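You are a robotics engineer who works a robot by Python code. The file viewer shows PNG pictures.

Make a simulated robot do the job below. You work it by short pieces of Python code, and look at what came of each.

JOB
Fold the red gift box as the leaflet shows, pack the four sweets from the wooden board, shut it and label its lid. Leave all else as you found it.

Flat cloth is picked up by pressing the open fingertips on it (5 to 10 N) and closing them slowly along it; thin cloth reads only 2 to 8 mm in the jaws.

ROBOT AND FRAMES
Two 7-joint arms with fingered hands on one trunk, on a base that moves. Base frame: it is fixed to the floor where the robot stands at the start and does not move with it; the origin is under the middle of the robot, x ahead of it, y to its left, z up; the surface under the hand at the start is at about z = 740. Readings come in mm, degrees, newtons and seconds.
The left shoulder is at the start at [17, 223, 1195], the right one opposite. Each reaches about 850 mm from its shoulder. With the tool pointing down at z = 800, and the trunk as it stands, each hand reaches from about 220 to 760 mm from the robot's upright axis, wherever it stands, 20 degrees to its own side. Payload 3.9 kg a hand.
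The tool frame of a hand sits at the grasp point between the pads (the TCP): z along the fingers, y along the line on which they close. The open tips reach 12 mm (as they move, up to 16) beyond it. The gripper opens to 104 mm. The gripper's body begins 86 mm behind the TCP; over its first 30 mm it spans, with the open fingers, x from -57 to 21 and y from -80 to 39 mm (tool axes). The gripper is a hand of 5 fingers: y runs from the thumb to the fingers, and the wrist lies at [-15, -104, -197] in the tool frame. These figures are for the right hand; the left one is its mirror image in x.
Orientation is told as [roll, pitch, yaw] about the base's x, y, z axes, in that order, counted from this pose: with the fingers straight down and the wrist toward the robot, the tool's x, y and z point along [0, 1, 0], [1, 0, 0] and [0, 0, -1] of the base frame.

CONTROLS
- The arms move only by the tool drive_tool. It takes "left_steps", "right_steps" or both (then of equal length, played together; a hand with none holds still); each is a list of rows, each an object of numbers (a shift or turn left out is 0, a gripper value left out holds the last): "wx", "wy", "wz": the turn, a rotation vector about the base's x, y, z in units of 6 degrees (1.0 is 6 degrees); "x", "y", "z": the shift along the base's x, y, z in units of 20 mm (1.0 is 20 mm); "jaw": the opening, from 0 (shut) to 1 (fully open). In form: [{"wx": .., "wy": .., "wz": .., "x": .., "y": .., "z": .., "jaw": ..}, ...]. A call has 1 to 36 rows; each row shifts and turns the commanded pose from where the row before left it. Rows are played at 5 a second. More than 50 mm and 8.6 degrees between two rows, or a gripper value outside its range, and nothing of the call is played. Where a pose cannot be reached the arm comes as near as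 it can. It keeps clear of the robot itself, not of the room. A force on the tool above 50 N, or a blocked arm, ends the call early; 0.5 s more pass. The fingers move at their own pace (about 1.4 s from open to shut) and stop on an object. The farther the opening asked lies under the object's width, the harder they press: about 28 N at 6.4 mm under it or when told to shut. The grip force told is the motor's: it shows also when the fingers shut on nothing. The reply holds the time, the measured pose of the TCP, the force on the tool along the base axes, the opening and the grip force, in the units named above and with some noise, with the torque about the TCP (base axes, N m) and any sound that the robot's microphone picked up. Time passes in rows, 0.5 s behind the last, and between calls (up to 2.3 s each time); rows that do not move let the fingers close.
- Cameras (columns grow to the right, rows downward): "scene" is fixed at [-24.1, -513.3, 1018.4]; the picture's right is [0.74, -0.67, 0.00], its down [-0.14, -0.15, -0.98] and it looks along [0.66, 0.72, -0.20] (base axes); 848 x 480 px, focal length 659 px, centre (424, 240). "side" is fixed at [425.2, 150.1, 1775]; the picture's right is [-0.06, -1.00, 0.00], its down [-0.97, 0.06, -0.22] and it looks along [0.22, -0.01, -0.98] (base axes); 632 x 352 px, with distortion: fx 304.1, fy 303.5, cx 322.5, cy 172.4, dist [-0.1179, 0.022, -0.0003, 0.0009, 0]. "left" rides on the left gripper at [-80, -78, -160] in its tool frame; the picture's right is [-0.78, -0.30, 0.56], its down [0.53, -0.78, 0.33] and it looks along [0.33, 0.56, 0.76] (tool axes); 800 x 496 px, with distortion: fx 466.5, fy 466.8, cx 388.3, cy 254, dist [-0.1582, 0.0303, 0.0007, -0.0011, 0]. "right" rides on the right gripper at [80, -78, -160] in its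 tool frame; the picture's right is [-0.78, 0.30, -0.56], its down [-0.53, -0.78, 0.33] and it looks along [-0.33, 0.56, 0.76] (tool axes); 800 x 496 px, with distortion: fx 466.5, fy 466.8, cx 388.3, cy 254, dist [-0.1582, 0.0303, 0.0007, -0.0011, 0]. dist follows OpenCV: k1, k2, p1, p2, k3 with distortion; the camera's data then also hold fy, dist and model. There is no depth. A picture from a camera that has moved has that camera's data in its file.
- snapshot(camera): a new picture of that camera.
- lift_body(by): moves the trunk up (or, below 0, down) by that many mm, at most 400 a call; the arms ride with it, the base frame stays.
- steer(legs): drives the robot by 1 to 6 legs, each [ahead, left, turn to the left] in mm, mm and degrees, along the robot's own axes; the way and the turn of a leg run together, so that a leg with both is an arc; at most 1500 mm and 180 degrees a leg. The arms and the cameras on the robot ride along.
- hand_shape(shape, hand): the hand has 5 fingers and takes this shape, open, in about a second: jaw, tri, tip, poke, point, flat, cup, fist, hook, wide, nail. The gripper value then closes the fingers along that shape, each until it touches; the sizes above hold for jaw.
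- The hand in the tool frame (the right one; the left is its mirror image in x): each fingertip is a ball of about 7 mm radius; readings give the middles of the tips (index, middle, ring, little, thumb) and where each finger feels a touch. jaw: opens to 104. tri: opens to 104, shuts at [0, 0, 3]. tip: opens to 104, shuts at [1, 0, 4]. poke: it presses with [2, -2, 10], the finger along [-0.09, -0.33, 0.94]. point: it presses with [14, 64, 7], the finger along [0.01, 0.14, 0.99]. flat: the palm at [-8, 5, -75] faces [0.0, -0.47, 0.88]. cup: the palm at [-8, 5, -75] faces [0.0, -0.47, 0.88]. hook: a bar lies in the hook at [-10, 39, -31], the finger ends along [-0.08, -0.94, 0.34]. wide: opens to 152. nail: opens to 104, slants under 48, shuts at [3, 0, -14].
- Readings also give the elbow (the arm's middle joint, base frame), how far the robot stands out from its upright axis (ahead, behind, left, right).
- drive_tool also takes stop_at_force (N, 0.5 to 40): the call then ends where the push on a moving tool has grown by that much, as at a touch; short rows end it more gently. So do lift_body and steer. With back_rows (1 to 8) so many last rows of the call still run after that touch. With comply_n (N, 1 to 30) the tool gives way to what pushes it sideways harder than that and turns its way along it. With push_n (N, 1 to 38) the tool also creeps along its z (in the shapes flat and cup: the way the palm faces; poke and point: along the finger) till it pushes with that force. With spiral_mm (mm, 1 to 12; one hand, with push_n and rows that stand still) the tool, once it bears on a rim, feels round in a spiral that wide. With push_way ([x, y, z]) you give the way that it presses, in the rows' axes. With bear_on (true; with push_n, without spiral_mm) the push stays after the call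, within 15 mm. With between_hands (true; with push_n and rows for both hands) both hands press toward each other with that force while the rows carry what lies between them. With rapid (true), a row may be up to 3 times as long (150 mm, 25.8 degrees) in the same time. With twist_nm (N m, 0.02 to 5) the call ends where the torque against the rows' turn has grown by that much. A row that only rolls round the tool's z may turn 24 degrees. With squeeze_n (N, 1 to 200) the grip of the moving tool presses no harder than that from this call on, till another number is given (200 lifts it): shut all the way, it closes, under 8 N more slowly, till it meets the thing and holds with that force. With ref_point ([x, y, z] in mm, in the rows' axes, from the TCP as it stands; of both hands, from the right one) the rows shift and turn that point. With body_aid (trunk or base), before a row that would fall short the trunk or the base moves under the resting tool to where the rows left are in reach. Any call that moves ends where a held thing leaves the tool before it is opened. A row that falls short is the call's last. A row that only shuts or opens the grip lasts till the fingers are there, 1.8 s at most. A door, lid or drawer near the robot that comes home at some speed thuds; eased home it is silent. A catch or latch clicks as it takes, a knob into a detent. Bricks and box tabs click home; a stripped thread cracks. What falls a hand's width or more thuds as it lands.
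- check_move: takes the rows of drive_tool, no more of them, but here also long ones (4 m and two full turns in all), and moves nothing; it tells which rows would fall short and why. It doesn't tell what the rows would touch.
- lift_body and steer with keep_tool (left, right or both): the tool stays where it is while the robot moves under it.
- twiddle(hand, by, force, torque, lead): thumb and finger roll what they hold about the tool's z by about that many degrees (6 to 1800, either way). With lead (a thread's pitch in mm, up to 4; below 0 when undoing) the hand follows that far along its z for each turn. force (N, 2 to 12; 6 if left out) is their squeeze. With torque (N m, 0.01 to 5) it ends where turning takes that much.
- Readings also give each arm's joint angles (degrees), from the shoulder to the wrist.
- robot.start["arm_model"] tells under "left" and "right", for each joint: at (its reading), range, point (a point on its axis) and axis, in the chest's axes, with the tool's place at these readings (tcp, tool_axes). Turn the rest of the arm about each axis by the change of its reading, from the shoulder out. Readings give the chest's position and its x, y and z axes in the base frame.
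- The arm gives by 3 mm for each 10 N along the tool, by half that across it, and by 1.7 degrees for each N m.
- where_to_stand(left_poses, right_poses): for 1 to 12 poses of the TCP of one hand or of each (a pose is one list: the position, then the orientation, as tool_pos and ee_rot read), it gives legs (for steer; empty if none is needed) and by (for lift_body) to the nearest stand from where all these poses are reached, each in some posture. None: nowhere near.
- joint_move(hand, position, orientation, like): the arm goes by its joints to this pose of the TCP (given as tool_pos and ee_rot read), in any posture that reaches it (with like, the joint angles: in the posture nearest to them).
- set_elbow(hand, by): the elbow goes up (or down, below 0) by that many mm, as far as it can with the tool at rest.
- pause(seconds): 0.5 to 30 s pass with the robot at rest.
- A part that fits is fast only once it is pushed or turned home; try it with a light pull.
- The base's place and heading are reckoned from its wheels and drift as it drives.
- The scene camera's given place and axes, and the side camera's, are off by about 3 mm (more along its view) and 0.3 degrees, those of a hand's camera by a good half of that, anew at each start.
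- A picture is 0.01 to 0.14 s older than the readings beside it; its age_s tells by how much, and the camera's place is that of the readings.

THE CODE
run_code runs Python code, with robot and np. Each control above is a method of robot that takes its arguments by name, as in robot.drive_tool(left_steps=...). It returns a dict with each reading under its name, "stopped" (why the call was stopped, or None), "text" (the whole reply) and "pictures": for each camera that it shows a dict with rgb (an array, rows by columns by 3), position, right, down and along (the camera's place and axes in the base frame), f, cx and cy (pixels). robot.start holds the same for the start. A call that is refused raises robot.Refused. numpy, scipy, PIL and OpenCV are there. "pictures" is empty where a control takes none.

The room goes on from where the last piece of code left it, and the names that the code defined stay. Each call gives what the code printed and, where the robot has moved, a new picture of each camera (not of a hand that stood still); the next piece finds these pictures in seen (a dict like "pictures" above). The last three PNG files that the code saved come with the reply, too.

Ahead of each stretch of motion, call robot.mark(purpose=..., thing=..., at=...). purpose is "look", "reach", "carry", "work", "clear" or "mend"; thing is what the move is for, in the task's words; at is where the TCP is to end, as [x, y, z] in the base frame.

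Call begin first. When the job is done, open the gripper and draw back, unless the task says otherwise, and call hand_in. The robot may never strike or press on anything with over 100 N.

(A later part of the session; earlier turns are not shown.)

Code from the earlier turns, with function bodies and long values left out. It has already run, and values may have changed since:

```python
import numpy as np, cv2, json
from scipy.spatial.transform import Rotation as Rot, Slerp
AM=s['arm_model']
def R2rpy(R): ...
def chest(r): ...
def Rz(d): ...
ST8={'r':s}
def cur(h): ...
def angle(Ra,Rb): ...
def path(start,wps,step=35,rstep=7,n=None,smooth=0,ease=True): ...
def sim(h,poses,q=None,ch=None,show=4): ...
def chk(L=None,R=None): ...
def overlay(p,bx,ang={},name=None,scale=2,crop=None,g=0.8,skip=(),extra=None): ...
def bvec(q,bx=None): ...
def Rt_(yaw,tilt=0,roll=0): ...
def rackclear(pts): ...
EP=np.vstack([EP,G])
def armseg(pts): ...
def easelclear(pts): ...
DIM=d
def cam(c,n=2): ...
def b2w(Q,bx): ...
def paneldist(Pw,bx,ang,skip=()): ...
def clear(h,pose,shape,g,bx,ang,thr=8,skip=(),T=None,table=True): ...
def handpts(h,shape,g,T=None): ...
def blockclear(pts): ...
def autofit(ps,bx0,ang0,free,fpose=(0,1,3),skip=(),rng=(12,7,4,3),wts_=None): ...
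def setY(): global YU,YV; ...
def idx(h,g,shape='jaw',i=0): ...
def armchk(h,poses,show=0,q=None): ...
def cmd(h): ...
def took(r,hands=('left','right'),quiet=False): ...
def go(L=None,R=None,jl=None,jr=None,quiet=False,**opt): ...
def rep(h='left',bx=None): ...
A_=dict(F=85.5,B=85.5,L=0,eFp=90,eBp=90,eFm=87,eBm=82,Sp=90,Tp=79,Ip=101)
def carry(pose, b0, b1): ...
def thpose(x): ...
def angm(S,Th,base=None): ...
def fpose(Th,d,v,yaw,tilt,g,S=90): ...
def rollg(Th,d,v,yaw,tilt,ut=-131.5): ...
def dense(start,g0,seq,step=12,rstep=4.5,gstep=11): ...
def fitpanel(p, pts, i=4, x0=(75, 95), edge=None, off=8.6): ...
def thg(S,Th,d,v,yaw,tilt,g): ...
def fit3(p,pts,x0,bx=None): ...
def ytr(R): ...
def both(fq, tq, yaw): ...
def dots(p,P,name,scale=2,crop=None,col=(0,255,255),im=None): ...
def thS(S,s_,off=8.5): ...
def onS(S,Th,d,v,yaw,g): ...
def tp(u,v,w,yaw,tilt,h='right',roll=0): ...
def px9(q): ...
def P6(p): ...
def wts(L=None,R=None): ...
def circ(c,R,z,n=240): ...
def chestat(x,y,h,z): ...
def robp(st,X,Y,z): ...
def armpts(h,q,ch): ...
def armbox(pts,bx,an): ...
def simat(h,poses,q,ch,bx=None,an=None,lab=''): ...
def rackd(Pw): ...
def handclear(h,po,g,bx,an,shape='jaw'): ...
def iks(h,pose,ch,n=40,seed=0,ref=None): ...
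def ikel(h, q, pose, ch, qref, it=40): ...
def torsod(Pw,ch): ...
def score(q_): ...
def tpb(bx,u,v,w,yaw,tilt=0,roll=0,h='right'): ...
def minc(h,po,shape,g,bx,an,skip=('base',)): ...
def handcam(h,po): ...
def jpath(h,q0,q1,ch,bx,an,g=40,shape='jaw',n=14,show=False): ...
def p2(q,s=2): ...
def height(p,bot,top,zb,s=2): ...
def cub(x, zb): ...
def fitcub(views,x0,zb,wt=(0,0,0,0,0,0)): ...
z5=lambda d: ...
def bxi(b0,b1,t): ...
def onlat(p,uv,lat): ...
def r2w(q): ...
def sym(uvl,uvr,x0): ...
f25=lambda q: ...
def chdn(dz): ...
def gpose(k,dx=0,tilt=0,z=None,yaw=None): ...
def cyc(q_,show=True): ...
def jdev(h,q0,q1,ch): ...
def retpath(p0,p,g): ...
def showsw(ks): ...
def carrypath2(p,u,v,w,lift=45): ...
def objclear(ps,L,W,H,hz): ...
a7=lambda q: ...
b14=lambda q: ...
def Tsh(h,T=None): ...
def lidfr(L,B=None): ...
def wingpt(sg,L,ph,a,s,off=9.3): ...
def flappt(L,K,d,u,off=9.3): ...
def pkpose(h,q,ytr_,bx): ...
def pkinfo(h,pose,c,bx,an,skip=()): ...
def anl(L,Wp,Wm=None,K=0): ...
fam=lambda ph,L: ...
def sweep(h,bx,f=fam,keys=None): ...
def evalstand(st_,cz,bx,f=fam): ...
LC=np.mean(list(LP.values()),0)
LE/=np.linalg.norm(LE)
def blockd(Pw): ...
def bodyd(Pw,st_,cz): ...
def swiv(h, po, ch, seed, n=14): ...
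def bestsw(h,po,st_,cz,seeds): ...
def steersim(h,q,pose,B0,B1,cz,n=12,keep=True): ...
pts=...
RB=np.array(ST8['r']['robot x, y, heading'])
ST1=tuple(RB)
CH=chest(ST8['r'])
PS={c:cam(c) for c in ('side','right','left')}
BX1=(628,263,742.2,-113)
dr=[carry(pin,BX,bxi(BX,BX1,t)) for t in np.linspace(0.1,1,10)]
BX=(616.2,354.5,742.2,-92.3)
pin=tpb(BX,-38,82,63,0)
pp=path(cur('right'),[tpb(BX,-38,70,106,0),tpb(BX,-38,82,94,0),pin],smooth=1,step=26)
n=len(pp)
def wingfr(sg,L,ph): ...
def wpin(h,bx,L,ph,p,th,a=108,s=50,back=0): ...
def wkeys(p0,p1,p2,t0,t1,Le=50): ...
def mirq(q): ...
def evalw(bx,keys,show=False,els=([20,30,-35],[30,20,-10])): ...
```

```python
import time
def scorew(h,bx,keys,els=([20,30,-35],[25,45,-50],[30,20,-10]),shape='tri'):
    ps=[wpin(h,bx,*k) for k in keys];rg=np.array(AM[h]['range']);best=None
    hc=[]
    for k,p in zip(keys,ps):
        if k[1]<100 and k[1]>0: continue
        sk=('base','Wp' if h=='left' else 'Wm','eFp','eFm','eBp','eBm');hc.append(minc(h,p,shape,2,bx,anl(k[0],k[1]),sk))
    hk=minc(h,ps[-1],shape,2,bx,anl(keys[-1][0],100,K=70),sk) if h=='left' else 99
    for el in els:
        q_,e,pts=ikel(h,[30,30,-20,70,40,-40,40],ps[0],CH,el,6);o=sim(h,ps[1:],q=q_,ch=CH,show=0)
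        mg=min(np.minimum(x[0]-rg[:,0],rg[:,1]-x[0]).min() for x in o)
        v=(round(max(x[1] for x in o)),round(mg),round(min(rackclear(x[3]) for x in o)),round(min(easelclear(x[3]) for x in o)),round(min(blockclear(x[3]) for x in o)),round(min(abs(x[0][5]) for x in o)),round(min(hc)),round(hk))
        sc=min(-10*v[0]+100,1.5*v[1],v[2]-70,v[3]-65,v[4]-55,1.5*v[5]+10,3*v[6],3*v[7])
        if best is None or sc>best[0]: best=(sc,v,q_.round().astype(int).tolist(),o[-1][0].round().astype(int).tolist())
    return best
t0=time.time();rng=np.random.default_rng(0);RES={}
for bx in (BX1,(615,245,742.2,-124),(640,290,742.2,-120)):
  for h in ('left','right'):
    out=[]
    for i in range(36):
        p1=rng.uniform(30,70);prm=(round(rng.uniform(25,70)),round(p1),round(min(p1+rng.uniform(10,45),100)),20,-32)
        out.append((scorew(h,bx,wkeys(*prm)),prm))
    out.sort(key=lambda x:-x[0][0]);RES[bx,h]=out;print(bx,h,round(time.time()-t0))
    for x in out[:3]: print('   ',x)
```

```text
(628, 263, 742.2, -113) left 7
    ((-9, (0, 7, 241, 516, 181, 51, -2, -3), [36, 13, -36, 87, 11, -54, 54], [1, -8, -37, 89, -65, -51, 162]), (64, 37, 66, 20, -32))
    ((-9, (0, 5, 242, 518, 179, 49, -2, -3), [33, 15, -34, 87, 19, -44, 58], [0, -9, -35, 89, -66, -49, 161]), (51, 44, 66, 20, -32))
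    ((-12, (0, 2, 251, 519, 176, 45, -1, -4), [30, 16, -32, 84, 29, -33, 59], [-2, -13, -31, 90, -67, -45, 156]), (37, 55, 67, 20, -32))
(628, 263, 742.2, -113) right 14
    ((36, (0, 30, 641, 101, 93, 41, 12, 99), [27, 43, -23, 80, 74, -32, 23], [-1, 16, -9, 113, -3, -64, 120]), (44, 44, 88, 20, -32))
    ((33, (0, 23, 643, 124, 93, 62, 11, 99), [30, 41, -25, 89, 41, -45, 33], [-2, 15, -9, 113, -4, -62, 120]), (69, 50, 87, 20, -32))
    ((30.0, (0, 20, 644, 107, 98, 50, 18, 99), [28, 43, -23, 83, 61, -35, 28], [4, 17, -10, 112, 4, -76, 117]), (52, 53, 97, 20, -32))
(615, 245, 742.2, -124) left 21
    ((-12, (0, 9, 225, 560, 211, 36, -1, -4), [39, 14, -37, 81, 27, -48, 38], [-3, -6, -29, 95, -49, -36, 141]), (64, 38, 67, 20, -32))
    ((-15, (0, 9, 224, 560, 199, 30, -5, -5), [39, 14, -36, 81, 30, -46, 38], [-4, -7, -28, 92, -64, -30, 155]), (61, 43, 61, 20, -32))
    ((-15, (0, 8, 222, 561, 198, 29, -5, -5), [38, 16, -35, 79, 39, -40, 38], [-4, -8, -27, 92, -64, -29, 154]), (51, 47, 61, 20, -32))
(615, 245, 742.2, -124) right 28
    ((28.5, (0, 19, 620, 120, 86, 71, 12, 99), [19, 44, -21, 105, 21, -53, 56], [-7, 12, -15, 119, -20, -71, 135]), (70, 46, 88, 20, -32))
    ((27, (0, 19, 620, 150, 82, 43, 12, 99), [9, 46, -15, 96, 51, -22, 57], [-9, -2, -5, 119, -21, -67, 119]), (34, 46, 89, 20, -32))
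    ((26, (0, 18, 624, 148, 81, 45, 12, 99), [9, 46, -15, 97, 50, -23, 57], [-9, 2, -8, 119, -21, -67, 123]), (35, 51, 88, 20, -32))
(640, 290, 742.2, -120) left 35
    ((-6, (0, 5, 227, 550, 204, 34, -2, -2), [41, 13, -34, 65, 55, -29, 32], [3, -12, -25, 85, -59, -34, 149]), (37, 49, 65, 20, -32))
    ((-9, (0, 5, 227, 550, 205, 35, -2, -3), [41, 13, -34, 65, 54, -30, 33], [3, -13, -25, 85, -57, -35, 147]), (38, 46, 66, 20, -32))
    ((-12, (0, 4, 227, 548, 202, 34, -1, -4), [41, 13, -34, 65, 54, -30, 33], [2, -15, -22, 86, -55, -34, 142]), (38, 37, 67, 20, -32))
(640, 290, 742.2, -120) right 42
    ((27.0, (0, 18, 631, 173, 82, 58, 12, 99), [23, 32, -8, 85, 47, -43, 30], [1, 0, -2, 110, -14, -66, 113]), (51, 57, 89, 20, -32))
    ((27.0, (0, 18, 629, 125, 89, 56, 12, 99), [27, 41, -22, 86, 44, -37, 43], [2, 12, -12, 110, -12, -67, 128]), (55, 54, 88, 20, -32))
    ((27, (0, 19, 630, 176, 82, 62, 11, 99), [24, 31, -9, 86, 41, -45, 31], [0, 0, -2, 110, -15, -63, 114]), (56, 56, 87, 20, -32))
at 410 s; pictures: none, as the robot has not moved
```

```python
for bx in (BX1,(622,255,742.2,-118)):
  for h,els in (('left',([25,70,-60],[45,60,-75],[50,90,-80])),('right',([20,30,-35],[25,45,-50],[30,20,-10]))):
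    out=[]
    for i in range(36):
        p1=rng.uniform(35,65);prm=(round(rng.uniform(25,70)),round(p1),round(min(p1+rng.uniform(15,45),100)),20,-32)
        out.append((scorew(h,bx,wkeys(*prm),els),prm))
    out.sort(key=lambda x:-x[0][0]);RES[bx,h]=out;print(bx,h)
    for x in out[:4]: print('   ',x)
for prm in ((50,45,85,20,-32),(50,45,75,20,-32),(50,50,90,20,-32)):
    k=wkeys(*prm)[-1]
    for K in (0,50,70,85): print(prm,K,[c for c in clear('left',wpin('left',BX1,*k),'tri',2,BX1,anl(50,100,K=K),thr=15) if c[2]!='Wp'][:4])
```

```text
(628, 263, 742.2, -113) left
    ((-9, (0, 0, 174, 516, 187, 60, -3, -3), [45, 23, -54, 87, 15, -47, 74], [9, 0, -49, 88, -61, -60, 172]), (60, 40, 64, 20, -32))
    ((-12, (0, 0, 175, 517, 183, 58, -4, -4), [45, 23, -54, 87, 14, -50, 72], [7, -2, -46, 87, -64, -58, 172]), (63, 48, 63, 20, -32))
    ((-15, (0, 1, 198, 514, 176, 46, -5, -5), [38, 25, -49, 84, 22, -28, 81], [3, -5, -41, 86, -70, -53, 171]), (38, 35, 62, 20, -32))
    ((-15, (0, 0, 177, 515, 178, 54, -5, -5), [46, 22, -55, 87, 13, -53, 70], [4, -4, -43, 86, -68, -54, 172]), (67, 41, 62, 20, -32))
(628, 263, 742.2, -113) right
    ((36, (0, 25, 643, 125, 92, 63, 12, 99), [30, 41, -25, 89, 40, -45, 33], [-1, 15, -9, 113, -3, -65, 119]), (70, 48, 89, 20, -32))
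    ((30, (0, 24, 643, 98, 96, 39, 10, 99), [27, 43, -23, 78, 81, -30, 19], [-2, 17, -11, 113, -5, -61, 124]), (40, 49, 86, 20, -32))
    ((30.0, (0, 20, 644, 98, 98, 40, 13, 99), [27, 43, -23, 79, 79, -31, 20], [0, 19, -11, 113, -1, -67, 122]), (41, 53, 90, 20, -32))
    ((30, (0, 30, 640, 103, 90, 43, 10, 99), [27, 43, -23, 81, 71, -32, 24], [-3, 14, -9, 113, -6, -60, 120]), (46, 40, 85, 20, -32))
(622, 255, 742.2, -118) left
    ((-9, (0, 3, 171, 539, 202, 56, -3, -3), [45, 24, -53, 84, 25, -39, 67], [9, 4, -49, 91, -56, -56, 169]), (55, 48, 64, 20, -32))
    ((-9, (0, 6, 171, 538, 206, 57, -2, -3), [45, 24, -53, 84, 25, -40, 67], [9, 4, -48, 92, -53, -57, 166]), (56, 39, 66, 20, -32))
    ((-12, (0, 3, 172, 535, 198, 53, -4, -4), [45, 24, -53, 84, 25, -39, 67], [7, 3, -46, 90, -60, -53, 169]), (55, 36, 63, 20, -32))
    ((-12, (0, 7, 174, 537, 209, 58, -1, -4), [48, 22, -55, 85, 19, -49, 63], [10, 5, -49, 93, -51, -58, 165]), (68, 36, 67, 20, -32))
(622, 255, 742.2, -118) right
    ((32, (0, 26, 632, 115, 87, 54, 12, 99), [22, 45, -21, 93, 46, -36, 45], [-4, 12, -10, 116, -11, -67, 125]), (54, 45, 88, 20, -32))
    ((27.0, (0, 18, 636, 114, 90, 60, 12, 99), [23, 44, -21, 94, 40, -41, 45], [-4, 14, -12, 116, -11, -67, 127]), (60, 52, 88, 20, -32))
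    ((27, (0, 26, 632, 114, 82, 30, 10, 99), [17, 44, -19, 82, 94, -21, 19], [-6, 5, -5, 116, -14, -62, 117]), (26, 46, 86, 20, -32))
    ((27, (0, 20, 634, 118, 86, 48, 9, 99), [20, 46, -20, 90, 57, -30, 41], [-7, 11, -11, 115, -16, -60, 128]), (45, 50, 83, 20, -32))
(50, 45, 85, 20, -32) 0 [(10, 'f3', 'Sp'), (10, 'f3', 'Tp'), (14, 'f3', 'F'), (14, 'f3', 'eFp')]
(50, 45, 85, 20, -32) 50 [(-6, 'thbase', 'K'), (-3, 'th', 'K'), (10, 'f3', 'Sp'), (10, 'f3', 'Tp')]
(50, 45, 85, 20, -32) 70 [(-11, 'th', 'K'), (1, 'thbase', 'K'), (10, 'f3', 'Sp'), (10, 'f3', 'Tp')]
(50, 45, 85, 20, -32) 85 [(-11, 'th', 'K'), (10, 'f3', 'Sp'), (10, 'f3', 'Tp'), (14, 'f3', 'F')]
(50, 45, 75, 20, -32) 0 [(4, 'f3', 'Sp'), (4, 'f3', 'Tp'), (7, 'f3', 'F'), (8, 'f3', 'eFp')]
(50, 45, 75, 20, -32) 50 [(2, 'thbase', 'K'), (4, 'f3', 'Sp'), (4, 'f3', 'Tp'), (6, 'th', 'K')]
(50, 45, 75, 20, -32) 70 [(-10, 'th', 'K'), (-2, 'thbase', 'K'), (4, 'f3', 'Sp'), (4, 'f3', 'Tp')]
(50, 45, 75, 20, -32) 85 [(-10, 'th', 'K'), (4, 'f3', 'Sp'), (4, 'f3', 'Tp'), (7, 'f3', 'F')]
(50, 50, 90, 20, -32) 0 [(13, 'f3', 'Sp'), (14, 'f3', 'Tp')]
(50, 50, 90, 20, -32) 50 [(-8, 'thbase', 'K'), (-7, 'th', 'K'), (13, 'f3', 'Sp'), (14, 'f3', 'Tp')]
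(50, 50, 90, 20, -32) 70 [(-12, 'th', 'K'), (3, 'thbase', 'K'), (13, 'f3', 'Sp'), (14, 'f3', 'Tp')]
(50, 50, 90, 20, -32) 85 [(-12, 'th', 'K'), (13, 'f3', 'Sp'), (14, 'f3', 'Tp')]
at 410 s; pictures: none, as the robot has not moved
```

```python
def wkeys2(p0,p1,p2,t0,t1,t2,Le,a,s,pe=98):
    return [(1,pe*f,p0+(p1-p0)*f,t0+(t1-t0)*f,a,s) for f in (0,.2,.4,.6,.8,1)]+[(1+(Le-1)*f,pe,p1+(p2-p1)*f,t1+(t2-t1)*f,a,s) for f in (.25,.5,.75,1)]
sk=('base','Wp','eFp','eFm','eBp','eBm')
for Le in (44,50):
  for a,s in ((108,50),(116,46),(100,52)):
    for t2 in (-32,-42):
        row=[]
        for p2_ in (45,55,65,75,85):
            po=wpin('left',BX1,Le,98,p2_,t2,a,s);P,Rr,N=handpts('left','tri',2);d=paneldist(po[0]+P@po[1].T,BX1,anl(Le,98,K=70),sk)
            row.append((round(min((x-Rr-1).min() for k,x in d.items() if k!='K')),round((d['K']-Rr-1).min())))
        print(Le,a,s,t2,row)
for prm in ((45,35,55,20,-38,-42,46,108,50),(35,25,55,20,-38,-42,46,108,50),(55,45,60,20,-38,-42,46,108,50),(45,35,65,20,-38,-42,50,108,50),(45,35,55,20,-32,-32,46,108,50)):
    for bx in (BX1,(622,255,742.2,-120)):
        print(prm,bx[3]);ks=wkeys2(*prm)
        for h in ('left','right'): print('    ',h,scorew(h,bx,ks))
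```

```text
44 108 50 -32 [(0, 21), (7, 10), (13, -1), (18, -8), (25, -11)]
44 108 50 -42 [(4, 25), (9, 15), (14, 8), (18, 2), (23, 0)]
44 116 46 -32 [(8, 13), (14, 3), (20, -7), (26, -9), (30, -10)]
44 116 46 -42 [(11, 17), (16, 9), (20, 3), (24, -2), (30, -2)]
44 100 52 -32 [(-4, 27), (0, 15), (7, 3), (13, -6), (19, -9)]
44 100 52 -42 [(2, 31), (4, 21), (9, 12), (14, 6), (18, 2)]
50 108 50 -32 [(-5, 21), (-4, 10), (0, -1), (7, -8), (13, -11)]
50 108 50 -42 [(2, 25), (2, 15), (3, 8), (8, 2), (14, 0)]
50 116 46 -32 [(-4, 13), (0, 3), (7, -7), (13, -9), (19, -10)]
50 116 46 -42 [(3, 17), (4, 9), (9, 3), (14, -2), (18, -2)]
50 100 52 -32 [(-6, 27), (-5, 15), (-4, 3), (1, -6), (8, -9)]
50 100 52 -42 [(1, 31), (2, 21), (2, 12), (4, 6), (9, 2)]
(45, 35, 55, 20, -38, -42, 46, 108, 50) -113
     left (10.5, (0, 7, 239, 551, 186, 23, 39, 5), [32, 16, -33, 86, 23, -39, 59], [-6, -13, -23, 89, -75, -23, 160])
     right (19, (0, 32, 671, 98, 74, 13, 39, 99), [27, 43, -23, 81, 72, -32, 24], [-11, 10, -2, 102, -14, -13, 120])
(45, 35, 55, 20, -38, -42, 46, 108, 50) -120
     left (15, (0, 14, 196, 577, 217, 20, 39, 5), [40, 21, -44, 79, 38, -32, 54], [-3, -6, -24, 91, -57, -20, 149])
     right (18, (0, 23, 654, 117, 73, 14, 39, 99), [18, 46, -19, 92, 52, -30, 47], [-15, 0, 1, 105, -31, -14, 128])
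(35, 25, 55, 20, -38, -42, 46, 108, 50) -113
     left (9.0, (0, 6, 221, 546, 184, 22, 40, 5), [34, 22, -40, 84, 28, -28, 70], [-6, -14, -21, 89, -76, -22, 159])
     right (18, (0, 31, 670, 90, 73, 12, 40, 99), [26, 42, -22, 76, 89, -29, 14], [-11, 9, -1, 102, -7, -12, 112])
(35, 25, 55, 20, -38, -42, 46, 108, 50) -120
     left (10.5, (0, 7, 204, 570, 205, 13, 40, 5), [39, 22, -44, 76, 50, -25, 50], [-6, -14, -16, 91, -47, -13, 129])
     right (18, (0, 19, 651, 122, 73, 12, 40, 99), [17, 46, -20, 89, 67, -23, 40], [-15, -4, 4, 105, -18, -12, 112])
(55, 45, 60, 20, -38, -42, 46, 108, 50) -113
     left (16.5, (0, 11, 197, 557, 213, 43, 37, 7), [39, 20, -45, 87, 17, -45, 67], [4, 2, -40, 93, -56, -43, 161])
     right (34, (0, 31, 672, 106, 89, 21, 37, 99), [28, 43, -23, 84, 57, -37, 30], [-11, 14, -5, 105, -10, -21, 121])
(55, 45, 60, 20, -38, -42, 46, 108, 50) -120
     left (21, (0, 17, 190, 584, 236, 32, 37, 7), [42, 20, -45, 81, 29, -40, 55], [2, 2, -34, 94, -45, -32, 148])
     right (32, (0, 27, 658, 112, 87, 24, 37, 99), [20, 45, -20, 95, 41, -38, 50], [-15, 8, -5, 109, -29, -24, 134])
(45, 35, 65, 20, -38, -42, 50, 108, 50) -113
     left (9, (0, 7, 239, 554, 195, 29, 39, 3), [32, 16, -33, 86, 23, -39, 59], [-5, -11, -24, 92, -57, -29, 145])
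     right (31, (0, 32, 671, 98, 86, 21, 39, 99), [27, 43, -23, 81, 72, -32, 24], [-11, 14, -4, 104, -7, -21, 118])
(45, 35, 65, 20, -38, -42, 50, 108, 50) -120
     left (9, (0, 8, 224, 579, 219, 23, 39, 3), [36, 16, -34, 79, 38, -37, 44], [-4, -9, -21, 94, -36, -23, 125])
     right (28, (0, 28, 654, 117, 83, 23, 39, 99), [18, 46, -19, 92, 52, -30, 47], [-15, 5, -2, 108, -22, -23, 125])
(45, 35, 55, 20, -32, -32, 46, 108, 50) -113
     left (4.5, (0, 3, 244, 518, 167, 42, 39, 2), [32, 16, -33, 86, 23, -39, 59], [-2, -12, -31, 86, -82, -42, 169])
     right (22, (0, 17, 648, 148, 77, 15, 39, 99), [24, 33, -8, 81, 65, -42, 17], [-11, -6, 5, 103, -23, -15, 114])
(45, 35, 55, 20, -32, -32, 46, 108, 50) -120
     left (6, (0, 6, 228, 548, 184, 28, 39, 2), [36, 16, -34, 79, 38, -37, 44], [-5, -13, -24, 89, -76, -28, 159])
     right (22, (0, 17, 631, 123, 77, 22, 39, 99), [18, 46, -19, 92, 52, -30, 47], [-15, -6, -1, 106, -58, -22, 148])
at 410 s; pictures: none, as the robot has not moved
```

```python
def thpose(h,bx,q,g,yaw,tilt,roll=0,i=4,shape='tri'):
    s=-1 if h=='right' else 1;R=Rt_(bx[3]+180-s*yaw,tilt,-s*roll);return (b2w(q,bx)-R@idx(h,g,shape,i),R)
for bx in ((622,255,742.2,-120),(630,268,742.2,-119),(635,280,742.2,-120)):
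    print(bx,[round(515-np.hypot(*(b2w(q,bx)[:2]-[851,62]))) for q in ([121,-80,0],[121,80,0])])
    ks=wkeys2(55,45,60,20,-38,-42,46,108,50);sc={h:scorew(h,bx,ks) for h in ('left','right')}
    for h in sc: print('  ',h,sc[h])
    fl=[(46,0,80,10),(46,35,80,10),(46,70,80,15),(46,105,75,22),(70,105,52,38)]
    ps=[thpose('right',bx,flappt(L,K,50,0)[0],g,0,t) for L,K,g,t in fl]
    e0=wpin('right',bx,*ks[-1]);e1=wpin('right',bx,*ks[-1],back=45)
    o=simat('right',path(e0,[e1,(ps[0][0]+[0,0,25],ps[0][1])]+ps,step=20),sc['right'][3],CH,lab='   flap')
    print('     ',[[c for c in clear('right',p,'tri',g,bx,anl(L,90,K=K),thr=8)][:3] for p,(L,K,g,t) in zip(ps,fl)])
    pl=(b2w([-20,43,97],bx),Rt_(bx[3]+180+150-163,60));pk=(LC+45*LE,Rt_(150,60))
    print('   place',bestsw('right',pl,ST1,1237,[[10,30,-30,110,0,30,40]]))
print('pick',bestsw('right',pk,ST1,1237,[[-20,68,-51,86,-4,80,18]]))
```

```text
(622, 255, 742.2, -120) [79, 98]
   left (21, (0, 17, 190, 584, 236, 32, 37, 7), [42, 20, -45, 81, 29, -40, 55], [2, 2, -34, 94, -45, -32, 148])
   right (32, (0, 27, 658, 112, 87, 24, 37, 99), [20, 45, -20, 95, 41, -38, 50], [-15, 8, -5, 109, -29, -24, 134])
   flap right err 0.0 0.0 rack 552 easel 147 block 89 box  q [ 21.  30. -66. 109. -44. -74.  86.] elb [ 710. -198.  965.]
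      [[(1, 'th', 'K')], [(1, 'th', 'K')], [(1, 'th', 'K')], [(1, 'th', 'K')], [(-1, 'f0', 'L'), (-1, 'f1', 'L'), (1, 'th', 'K')]]
   place [(41, [21, 21, -75, 87, 110, 90, -74], [159, 43, 41, 50, 466], [672, -175, 948])]
(630, 268, 742.2, -119) [73, 101]
   left (21, (0, 16, 192, 580, 237, 33, 37, 7), [43, 19, -45, 78, 29, -39, 55], [4, 1, -34, 92, -47, -33, 150])
   right (31, (0, 30, 660, 113, 86, 24, 37, 99), [24, 43, -21, 90, 45, -37, 44], [-12, 9, -5, 106, -25, -24, 131])
   flap right err 0.0 0.0 rack 555 easel 139 block 89 box  q [ 22.  31. -65. 107. -42. -71.  86.] elb [ 714. -193.  969.]
      [[(1, 'th', 'K')], [(1, 'th', 'K')], [(1, 'th', 'K')], [(1, 'th', 'K')], [(-1, 'f0', 'L'), (-1, 'f1', 'L'), (1, 'th', 'K')]]
   place [(48, [27, 22, -80, 86, 115, 91, -71], [149, 59, 60, 48, 469], [686, -155, 961])]
(635, 280, 742.2, -120) [68, 98]
   left (21, (0, 16, 192, 586, 246, 31, 37, 7), [46, 17, -46, 73, 33, -37, 50], [6, 0, -32, 89, -44, -31, 147])
   right (31, (0, 31, 655, 117, 86, 25, 37, 99), [25, 42, -22, 89, 43, -37, 45], [-10, 8, -5, 105, -27, -25, 132])
   flap right err 0.0 0.0 rack 549 easel 146 block 87 box  q [ 24.  29. -65. 105. -41. -71.  86.] elb [ 710. -183.  969.]
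      [[(1, 'th', 'K')], [(1, 'th', 'K')], [(1, 'th', 'K')], [(1, 'th', 'K')], [(-1, 'f0', 'L'), (-1, 'f1', 'L'), (1, 'th', 'K')]]
   place [(55, [24, 20, -75, 83, 112, 88, -72], [162, 58, 60, 55, 462], [673, -157, 953])]
pick [(71, [-26, 66, -42, 88, -8, 79, 21], [78, 191, 249, 71, 727], [789, -403, 1099])]
at 410 s; pictures: none, as the robot has not moved
```

```python
BX1=(632,274,742.2,-120);KS=wkeys2(55,45,60,20,-38,-42,46,108,50)
pin=cmd('right');n=14
tt=np.linspace(0,1,n+1)[1:];tt=tt*tt*(3-2*tt)*0.6+0.4*tt
dr=[carry(pin,BX,bxi(BX,BX1,t)) for t in tt]
preL=wpin('left',BX1,*KS[0],back=75);print(preL[0].round(),np.round(R2rpy(preL[1])) if 'R2rpy' in globals() else '',angle(cur('left')[1],preL[1]))
cl=cur('left');mid=((cl[0]+preL[0])/2+[-45,0,15],Slerp([0,1],Rot.from_matrix([cl[1],preL[1]]))(0.5).as_matrix())
lp=path(cl,[mid,preL],n=n,smooth=2)
o=armchk('left',lp,show=2);armchk('right',dr)
print([handclear('left',p,50,bxi(BX,BX1,t),A_,'tri') for p,t in zip(lp,tt)])
ks=[wpin('left',BX1,*k) for k in KS];o2=simat('left',path(preL,ks,step=15),o[-1][0],CH);rg=np.array(AM['left']['range']);print('margin',min(np.minimum(x[0]-rg[:,0],rg[:,1]-x[0]).min() for x in o2))
chk(lp,dr)
pts=np.vstack([armseg(x[3]) for x in o[-1:]]+[p[0][None] for p in lp]);dots(cam('side'),pts,'b.png',3)
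```

```text
[498. 455. 992.] [-36. -14.  72.] 46.82260201454916
left 0 [-19.   8. -26. 131. -17.  -5.  64.] err 0 0 elbow [  50. -150.  925.]
left 2 [ -8.  17. -26. 131. -10. -19.  68.] err 0 0 elbow [ 27. -76. 923.]
left 4 [  3.  26. -26. 128.  -0. -28.  71.] err 0 0 elbow [  5.   1. 941.]
left 6 [ 15.  32. -30. 121.  11. -34.  71.] err 0 0 elbow [ -3.  66. 970.]
left 8 [ 28.  33. -35. 111.  20. -38.  68.] err 0 0 elbow [ 12. 116. 997.]
left 10 [ 39.  32. -42.  99.  29. -40.  63.] err 0 0 elbow [  39.  157. 1025.]
left 12 [ 49.  28. -47.  85.  39. -42.  55.] err 0 0 elbow [  72.  188. 1054.]
left 13 [ 52.  26. -49.  80.  42. -41.  52.] err 0 0 elbow [  86.  196. 1063.]
left err 0.0 rack 135 easel 661 block 293 qend [ 52.  26. -49.  80.  42. -41.  52.] elbow [ 255.  355. 1063.]
right err 0.0 rack 586 easel 156 block 160 qend [ 22.  29. -47. 107.   5. -79.  58.] elbow [ 131. -369.  970.]
[(310, 245), (291, 236), (270, 216), (251, 193), (233, 172), (220, 152), (211, 134), (206, 115), (203, 97), (201, 80), (200, 65), (199, 56), (200, 54), (198, 42)]
 left err 0.1 0.0 rack 139 easel 586 block 250 box  q [  7.   4. -38.  90. -45. -35. 154.] elb [126. -22. 915.]
margin 18.398294492236772
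check: every row is in reach
left fingertips at the last pose, as now bent (base frame): [[513.0, 478.0, 998.0], [501.0, 484.0, 988.0], [486.0, 492.0, 982.0], [468.0, 499.0, 983.0], [493.0, 431.0, 983.0]]
right fingertips at the last pose, as now bent (base frame): [[619.0, 193.0, 802.0], [633.0, 185.0, 802.0], [641.0, 165.0, 864.0], [650.0, 159.0, 871.0], [619.0, 177.0, 803.0]]
Traceback (most recent call last):
  File "code296", line 12, in <module>
    pts=np.vstack([armseg(x[3]) for x in o[-1:]]+[p[0][None] for p in lp]);dots(cam('side'),pts,'b.png',3)
                                                                           ~~~~^^^^^^^^^^^^^^^^^^^^^^^^^^^
  File "code209", line 23, in dots
    for x,y in (proj(p,np.asarray(P,float))-[ox,oy]+.5)*scale-.5:
                ~~~~^^^^^^^^^^^^^^^^^^^^^^^
  File "code2", line 13, in proj
    k=K(p); uv=np.stack([k[0,0]*xd+k[0,2],k[1,1]*yd+k[1,2]],-1)
TypeError: 'int' object is not callable
at 410 s; pictures: scene, side
```

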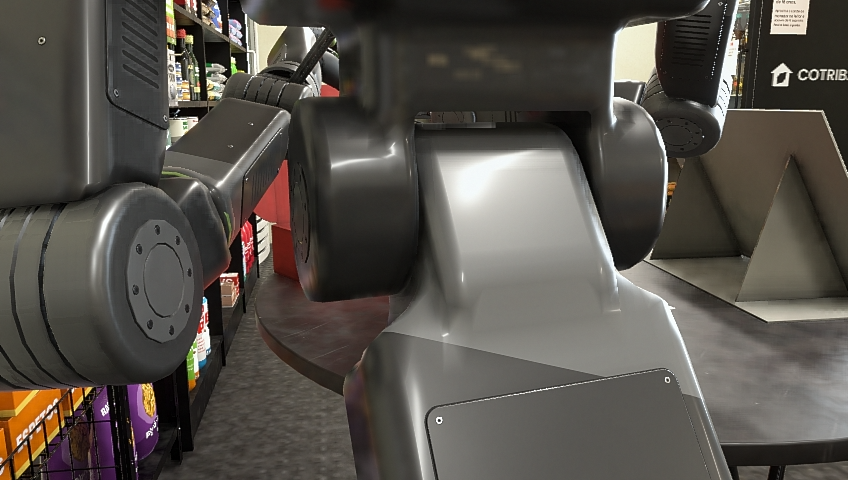

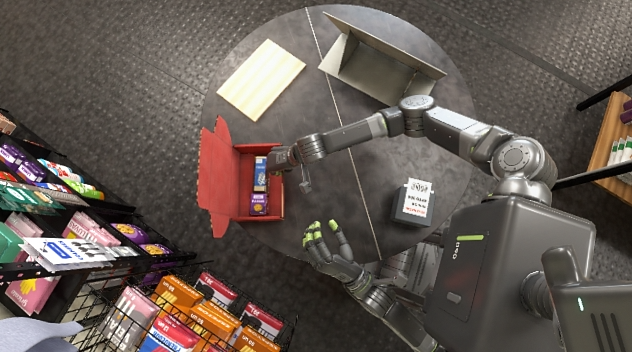

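```python
import linecache,re,ast
defs={}
for fn in sorted([k for k in linecache.cache if re.fullmatch(r'code\d+',k)],key=lambda k:int(k[4:])):
    src=''.join(linecache.cache[fn][2])
    try: tr=ast.parse(src)
    except Exception: continue
    for nd in tr.body:
        if isinstance(nd,ast.FunctionDef): defs[nd.name]=(fn,ast.get_source_segment(src,nd))
bad=[k for k in defs if not callable(globals().get(k))];print(len(defs),bad)
for k in bad: print(defs[k][0],defs[k][1][:200])
print(defs.get('K'))
```

```text
196 ['K', 'res']
code2 def K(p):
    return np.array([[p['f'],0,p['cx']],[0,p.get('fy',p['f']),p['cy']],[0,0,1.]])
code188 def res(x):
    q=blank(dict(A_,Sm=x[0],Tm=x[1]/2,Im=x[1]/2))[0]['Im'];P_=proj(PS[2],b2w(q[[2,4,5]],br));e=proj(PS[2],b2w([q[2]*0.35+q[1]*0.65],br))[0]
    d=(np.array([267,495])-uv[0]);d/=np.linalg.n
('code2', "def K(p):\n    return np.array([[p['f'],0,p['cx']],[0,p.get('fy',p['f']),p['cy']],[0,0,1.]])")
at 410 s; pictures: none, as the robot has not moved
```

```python
SAFE={k:globals()[k] for k in defs if callable(globals().get(k))}
exec(defs['K'][1],globals());SAFE['K']=K
def restore():
    for k,v in SAFE.items():
        if not callable(globals().get(k)): globals()[k]=v
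o=sim('left',lp,show=0)
pts=np.vstack([armseg(x[3]) for x in (o[6],o[10],o[-1])]+[p[0][None] for p in lp]+[lp[-1][0]+handpts('left','tri',50)[0]@lp[-1][1].T]);dots(cam('side'),pts,'b.png',3)
```

```text
at 410 s; pictures: b.png
```

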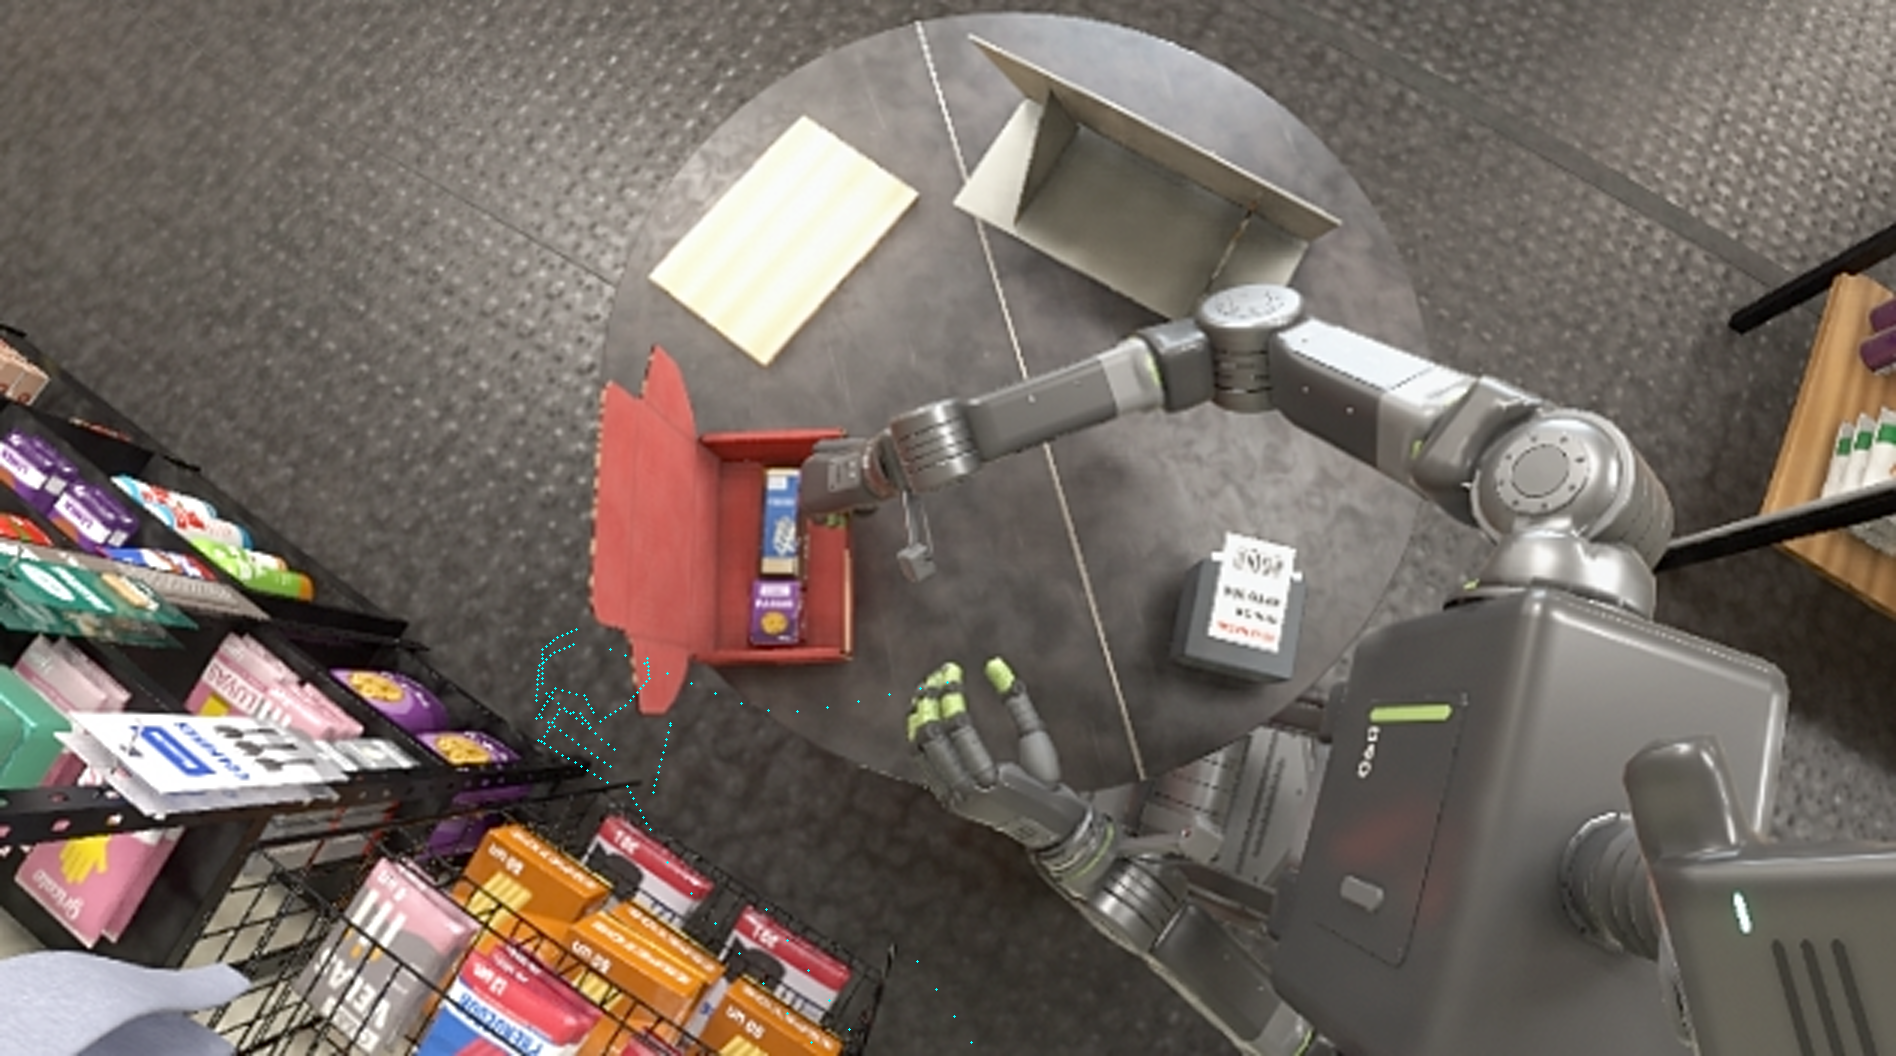

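```python
robot.mark(purpose='carry',thing='red gift box, turned toward both hands for shutting',at=dr[-1][0].round().tolist())
r=robot.hand_shape(shape='tri',hand='left');took(r,('left',),True)
lp=path(cur('left'),[mid,preL],n=14,smooth=2)
r=go(L=lp,R=dr,jl=list(np.linspace(104,46,14)/104),squeeze_n=20);rep('right',BX1)
PS={c:cam(c) for c in ('side','right','left')}
b_,a_=autofit(list(PS.values()),BX1,A_,['F','B','L'])
overlay(PS['left'],b_,a_,'a.png',2);overlay(PS['side'],b_,a_,'b.png',6,crop=(170,90,370,270))
```

```text
t 414.8 stopped None
  left [497.9, 455.8, 990.6] [-36.1, -13.9, 71.5] F [1.0, -0.7, -0.3] gap 42.7 gf 0.0 q [51.0, 25.0, -46.0, 80.0, 41.0, -43.0, 51.0]
  right [623.9, 183.1, 804.9] [0.3, 0.3, 60.0] F [-0.5, 0.4, -0.9] gap 1.2 gf 20.3 q [22.0, 30.0, -47.0, 108.0, 6.0, -79.0, 59.0]
  > right_touch: [[6.4, 0.7, 2.8], [-9.8, 3.0, 3.7], -, -, [0.8, -1.4, 2.2]]
  > left joints allow a turn about the tool's z of: [20.0, -110.0]
  > right joints allow a turn about the tool's z of: [80.0, -230.0]
  > stops so far: 2, the hardest at 54 N
left F [-1.22  0.11 -0.3 ] M [ 0.01 -0.03 -0.02] tcp [207.  -90.4 248.4]
right F [ 0.63 -0.1  -0.9 ] M [-0.02 -0.    0.09] tcp [-38.4  82.8  62.7]
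 y [ 5.2  6.5 -5.5 -6.1 -6.3] tips [[-30.5, 77.6, 59.2], [-48.8, 76.3, 59.2], [-64.2, 87.9, 126.8], [-75.7, 88.5, 133.5], [-39.6, 89.1, 60.6]]
 touch [[6.4, 0.7, 2.8], [-9.8, 3.0, 3.7], None, None, [0.8, -1.4, 2.2]]
pose [ 621.4  270.3  742.2 -114.     0.     0. ] {'F': 237.0, 'B': 86.4, 'L': -0.7} sd [3.00e-01 3.00e-01 1.00e-01 2.06e+02 7.00e-01 9.00e-01] n [307, 65, 27] med 0.7
at 415 s; pictures: scene, right, left, side, a.png, b.png
```

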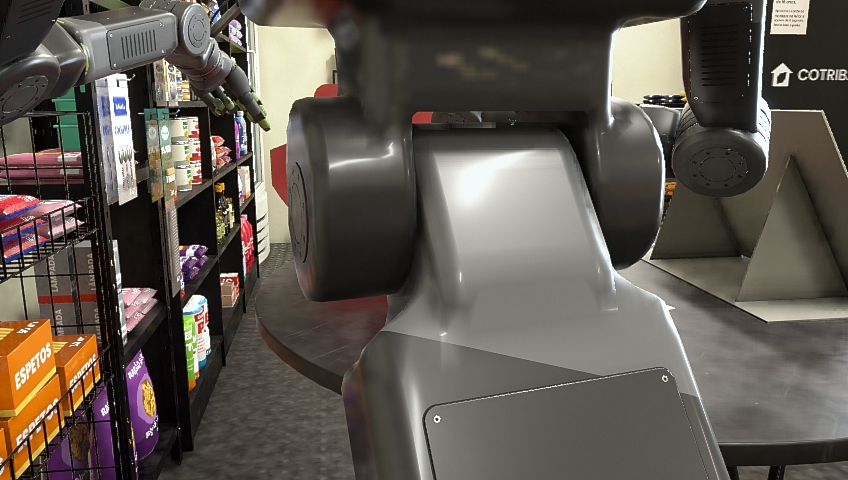

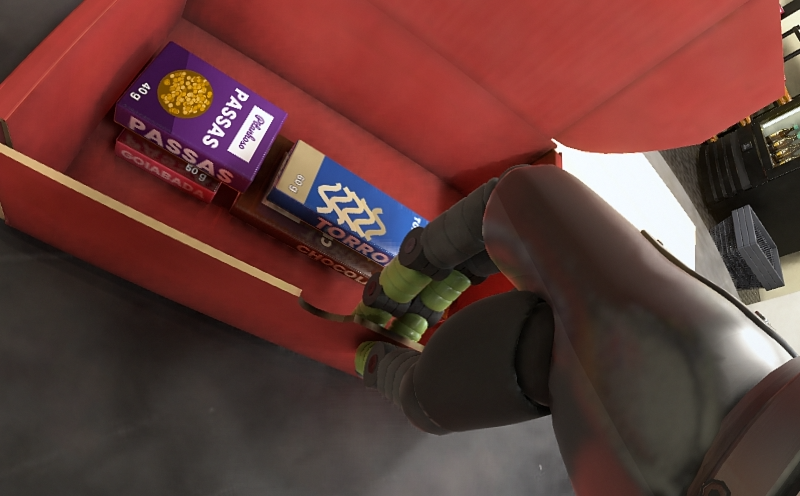

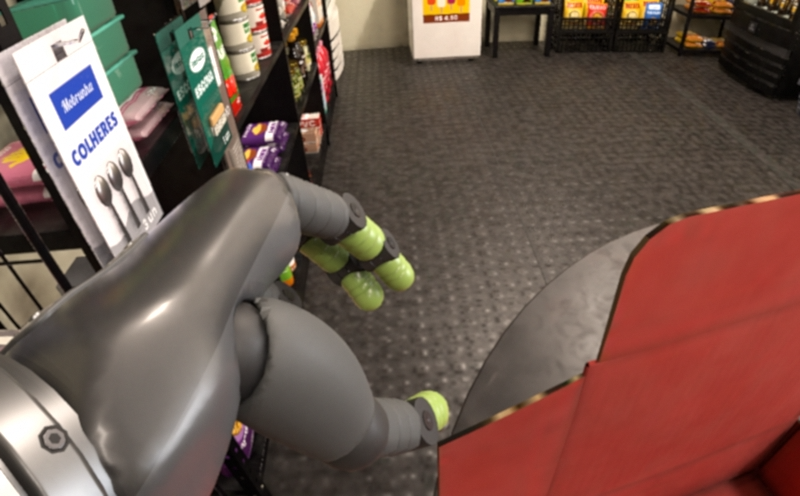

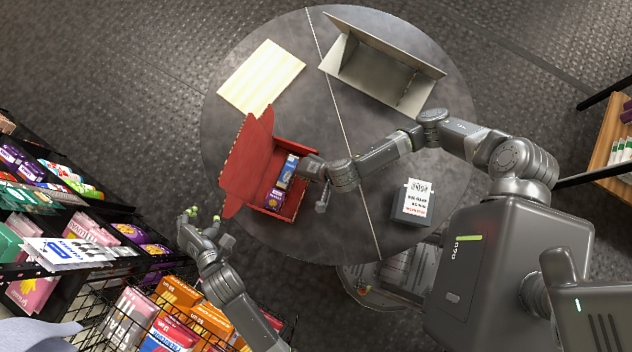

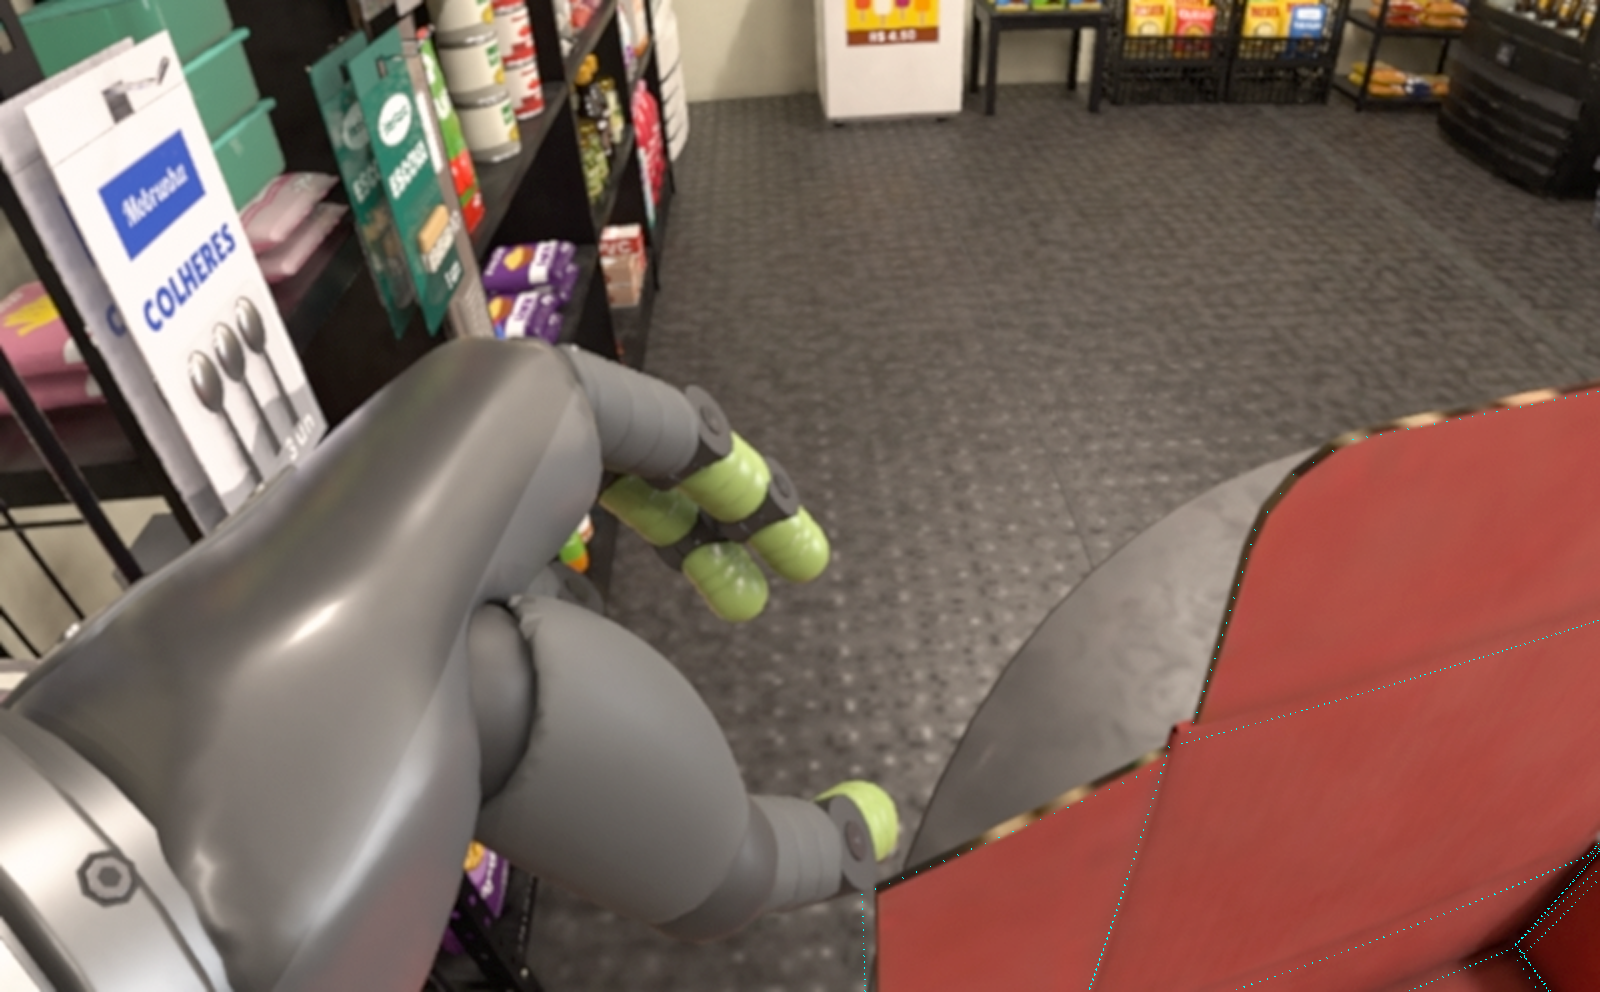

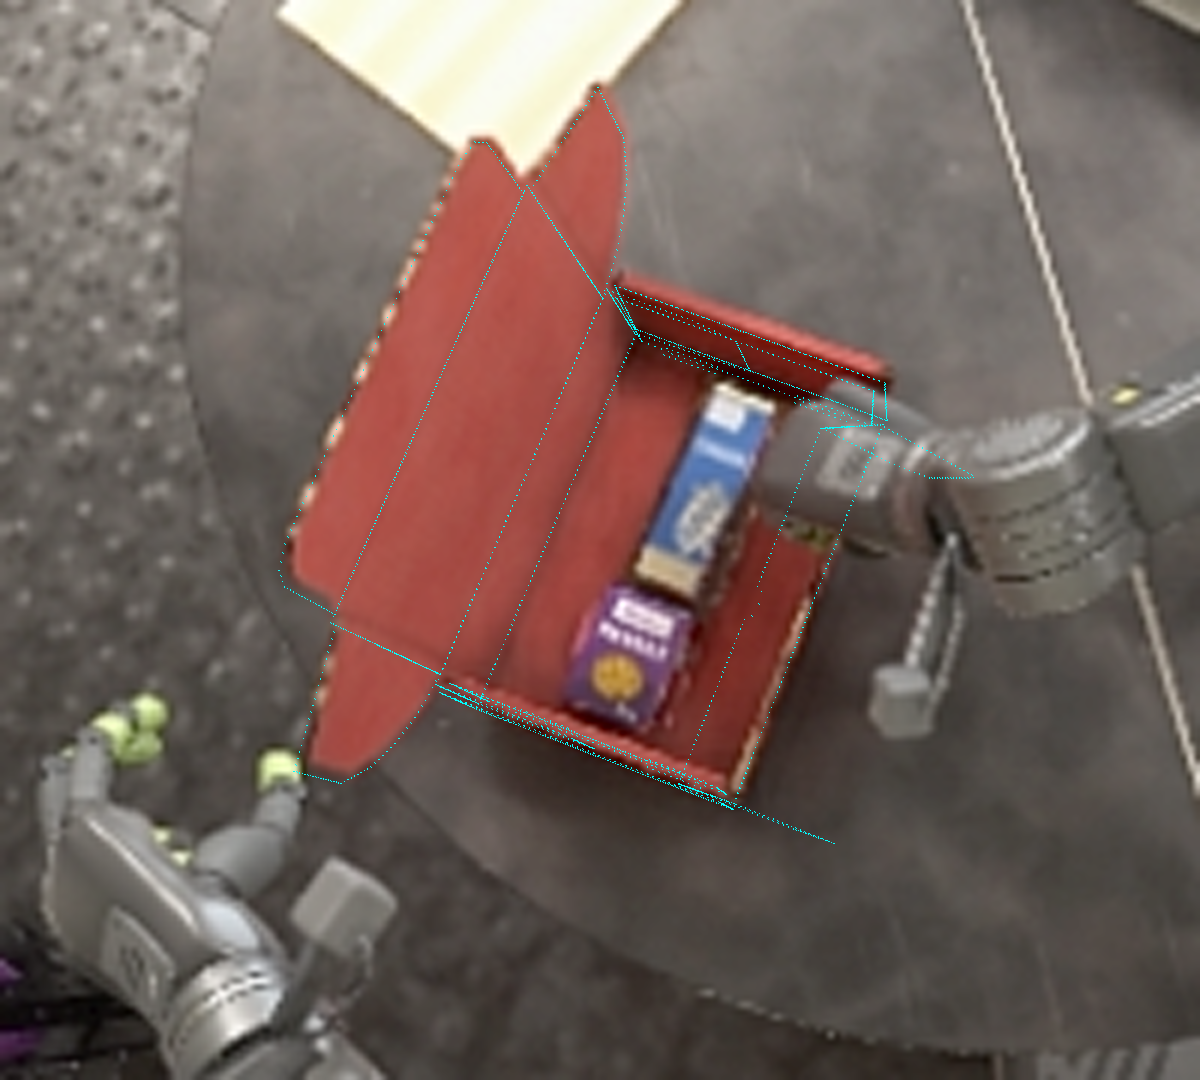

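```python
b_,a_=autofit([PS['right'],PS['left']],(621.4,270.3,742.2,-114),A_,['B','L']);b2,a2=autofit([PS['side']],b_,a_,[])
BXa=tuple(b_[:4]);P0,Rc=cmd('right')
turn=[(P0,Rz(-k)@Rc) for k in (2,4.5,6)]
c=P0+Rz(-6)@(np.r_[BXa[:2],P0[2]]-P0);BX1=(c[0],c[1],742.2,BXa[3]-6);print(BX1)
preR=wpin('right',BX1,*KS[0],back=72)
s0=turn[-1];sl=Slerp([0,1],Rot.from_matrix([s0[1],preR[1]]))
fly=path(s0,[(s0[0]+[0,0,34],s0[1]),(b2w([-110,70,165],BX1),sl(0.35).as_matrix()),(b2w([-195,-20,240],BX1),sl(0.8).as_matrix()),preR],smooth=2,step=38)
print(len(fly));o=armchk('right',turn+fly,show=2)
print([handclear('right',p,44,BX1,A_,'tri')[1] for p in fly],[round(np.linalg.norm((p[0]+handpts('right','tri',44)[0]@p[1].T)[::3,None]-EP[None],axis=2).min()) for p in fly])
ks=[wpin('right',BX1,*k) for k in KS];o2=simat('right',path(preR,ks,step=15),o[-1][0],CH);rg=np.array(AM['right']['range']);print('margin',min(np.minimum(x[0]-rg[:,0],rg[:,1]-x[0]).min() for x in o2),[round(easelclear(x[3])) for x in o2])
chk(R=turn+fly)
```

```text
pose [ 623.5  269.6  742.2 -113.3    0.     0. ] {'B': 84.2, 'L': 1.8} sd [0.2 0.2 0.1 0.9 1.2] n [71, 29] med 0.23
pose [ 621.6  271.6  742.2 -115.4    0.     0. ] {} sd [0.5 0.6 0.2] n [303] med 0.56
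(np.float64(632.5839963734805), np.float64(269.15330963637257), 742.2, np.float64(-119.32345265318516))
11
right 0 [ 22.  29. -47. 107.   4. -80.  60.] err 0 0 elbow [ 713. -185.  970.]
right 2 [ 22.  28. -47. 106.   2. -83.  63.] err 0 0 elbow [ 706. -181.  966.]
right 4 [ 22.  32. -42. 114.   7. -86.  62.] err 0 0 elbow [ 727. -191.  979.]
right 6 [ 18.  43. -32. 121.  17. -77.  63.] err 0 0 elbow [ 764. -238. 1006.]
right 8 [ 15.  51. -23. 119.  28. -64.  61.] err 0 0 elbow [ 790. -268. 1037.]
right 10 [ 17.  55. -17. 111.  41. -52.  56.] err 0 0 elbow [ 805. -275. 1058.]
right 12 [ 23.  53. -18.  98.  51. -43.  46.] err 0 0 elbow [ 807. -252. 1059.]
right 13 [ 27.  51. -19.  92.  55. -41.  42.] err 0 0 elbow [ 806. -234. 1058.]
right err 0.1 rack 577 easel 79 block 155 qend [ 27.  51. -19.  92.  55. -41.  42.] elbow [ 122. -473. 1058.]
[15, 26, 46, 65, 83, 77, 61, 47, 39, 43, 39] [388, 371, 345, 316, 288, 263, 241, 222, 209, 202, 199]
 right err 0.0 0.0 rack 663 easel 79 block 86 box  q [-12.   9.  -5. 106. -25. -24. 132.] elb [ 560. -307.  916.]
margin 29.96975929510056 [79, 80, 82, 85, 89, 96, 105, 115, 125, 137, 151, 165, 182, 199, 218, 238, 245, 249, 255, 263, 273, 286, 291]
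check: every row is in reach
right fingertips at the last pose, as now bent (base frame): [[851.0, 255.0, 993.0], [865.0, 249.0, 983.0], [889.0, 198.0, 1025.0], [899.0, 189.0, 1023.0], [851.0, 243.0, 986.0]]
at 415 s; pictures: scene, side
```

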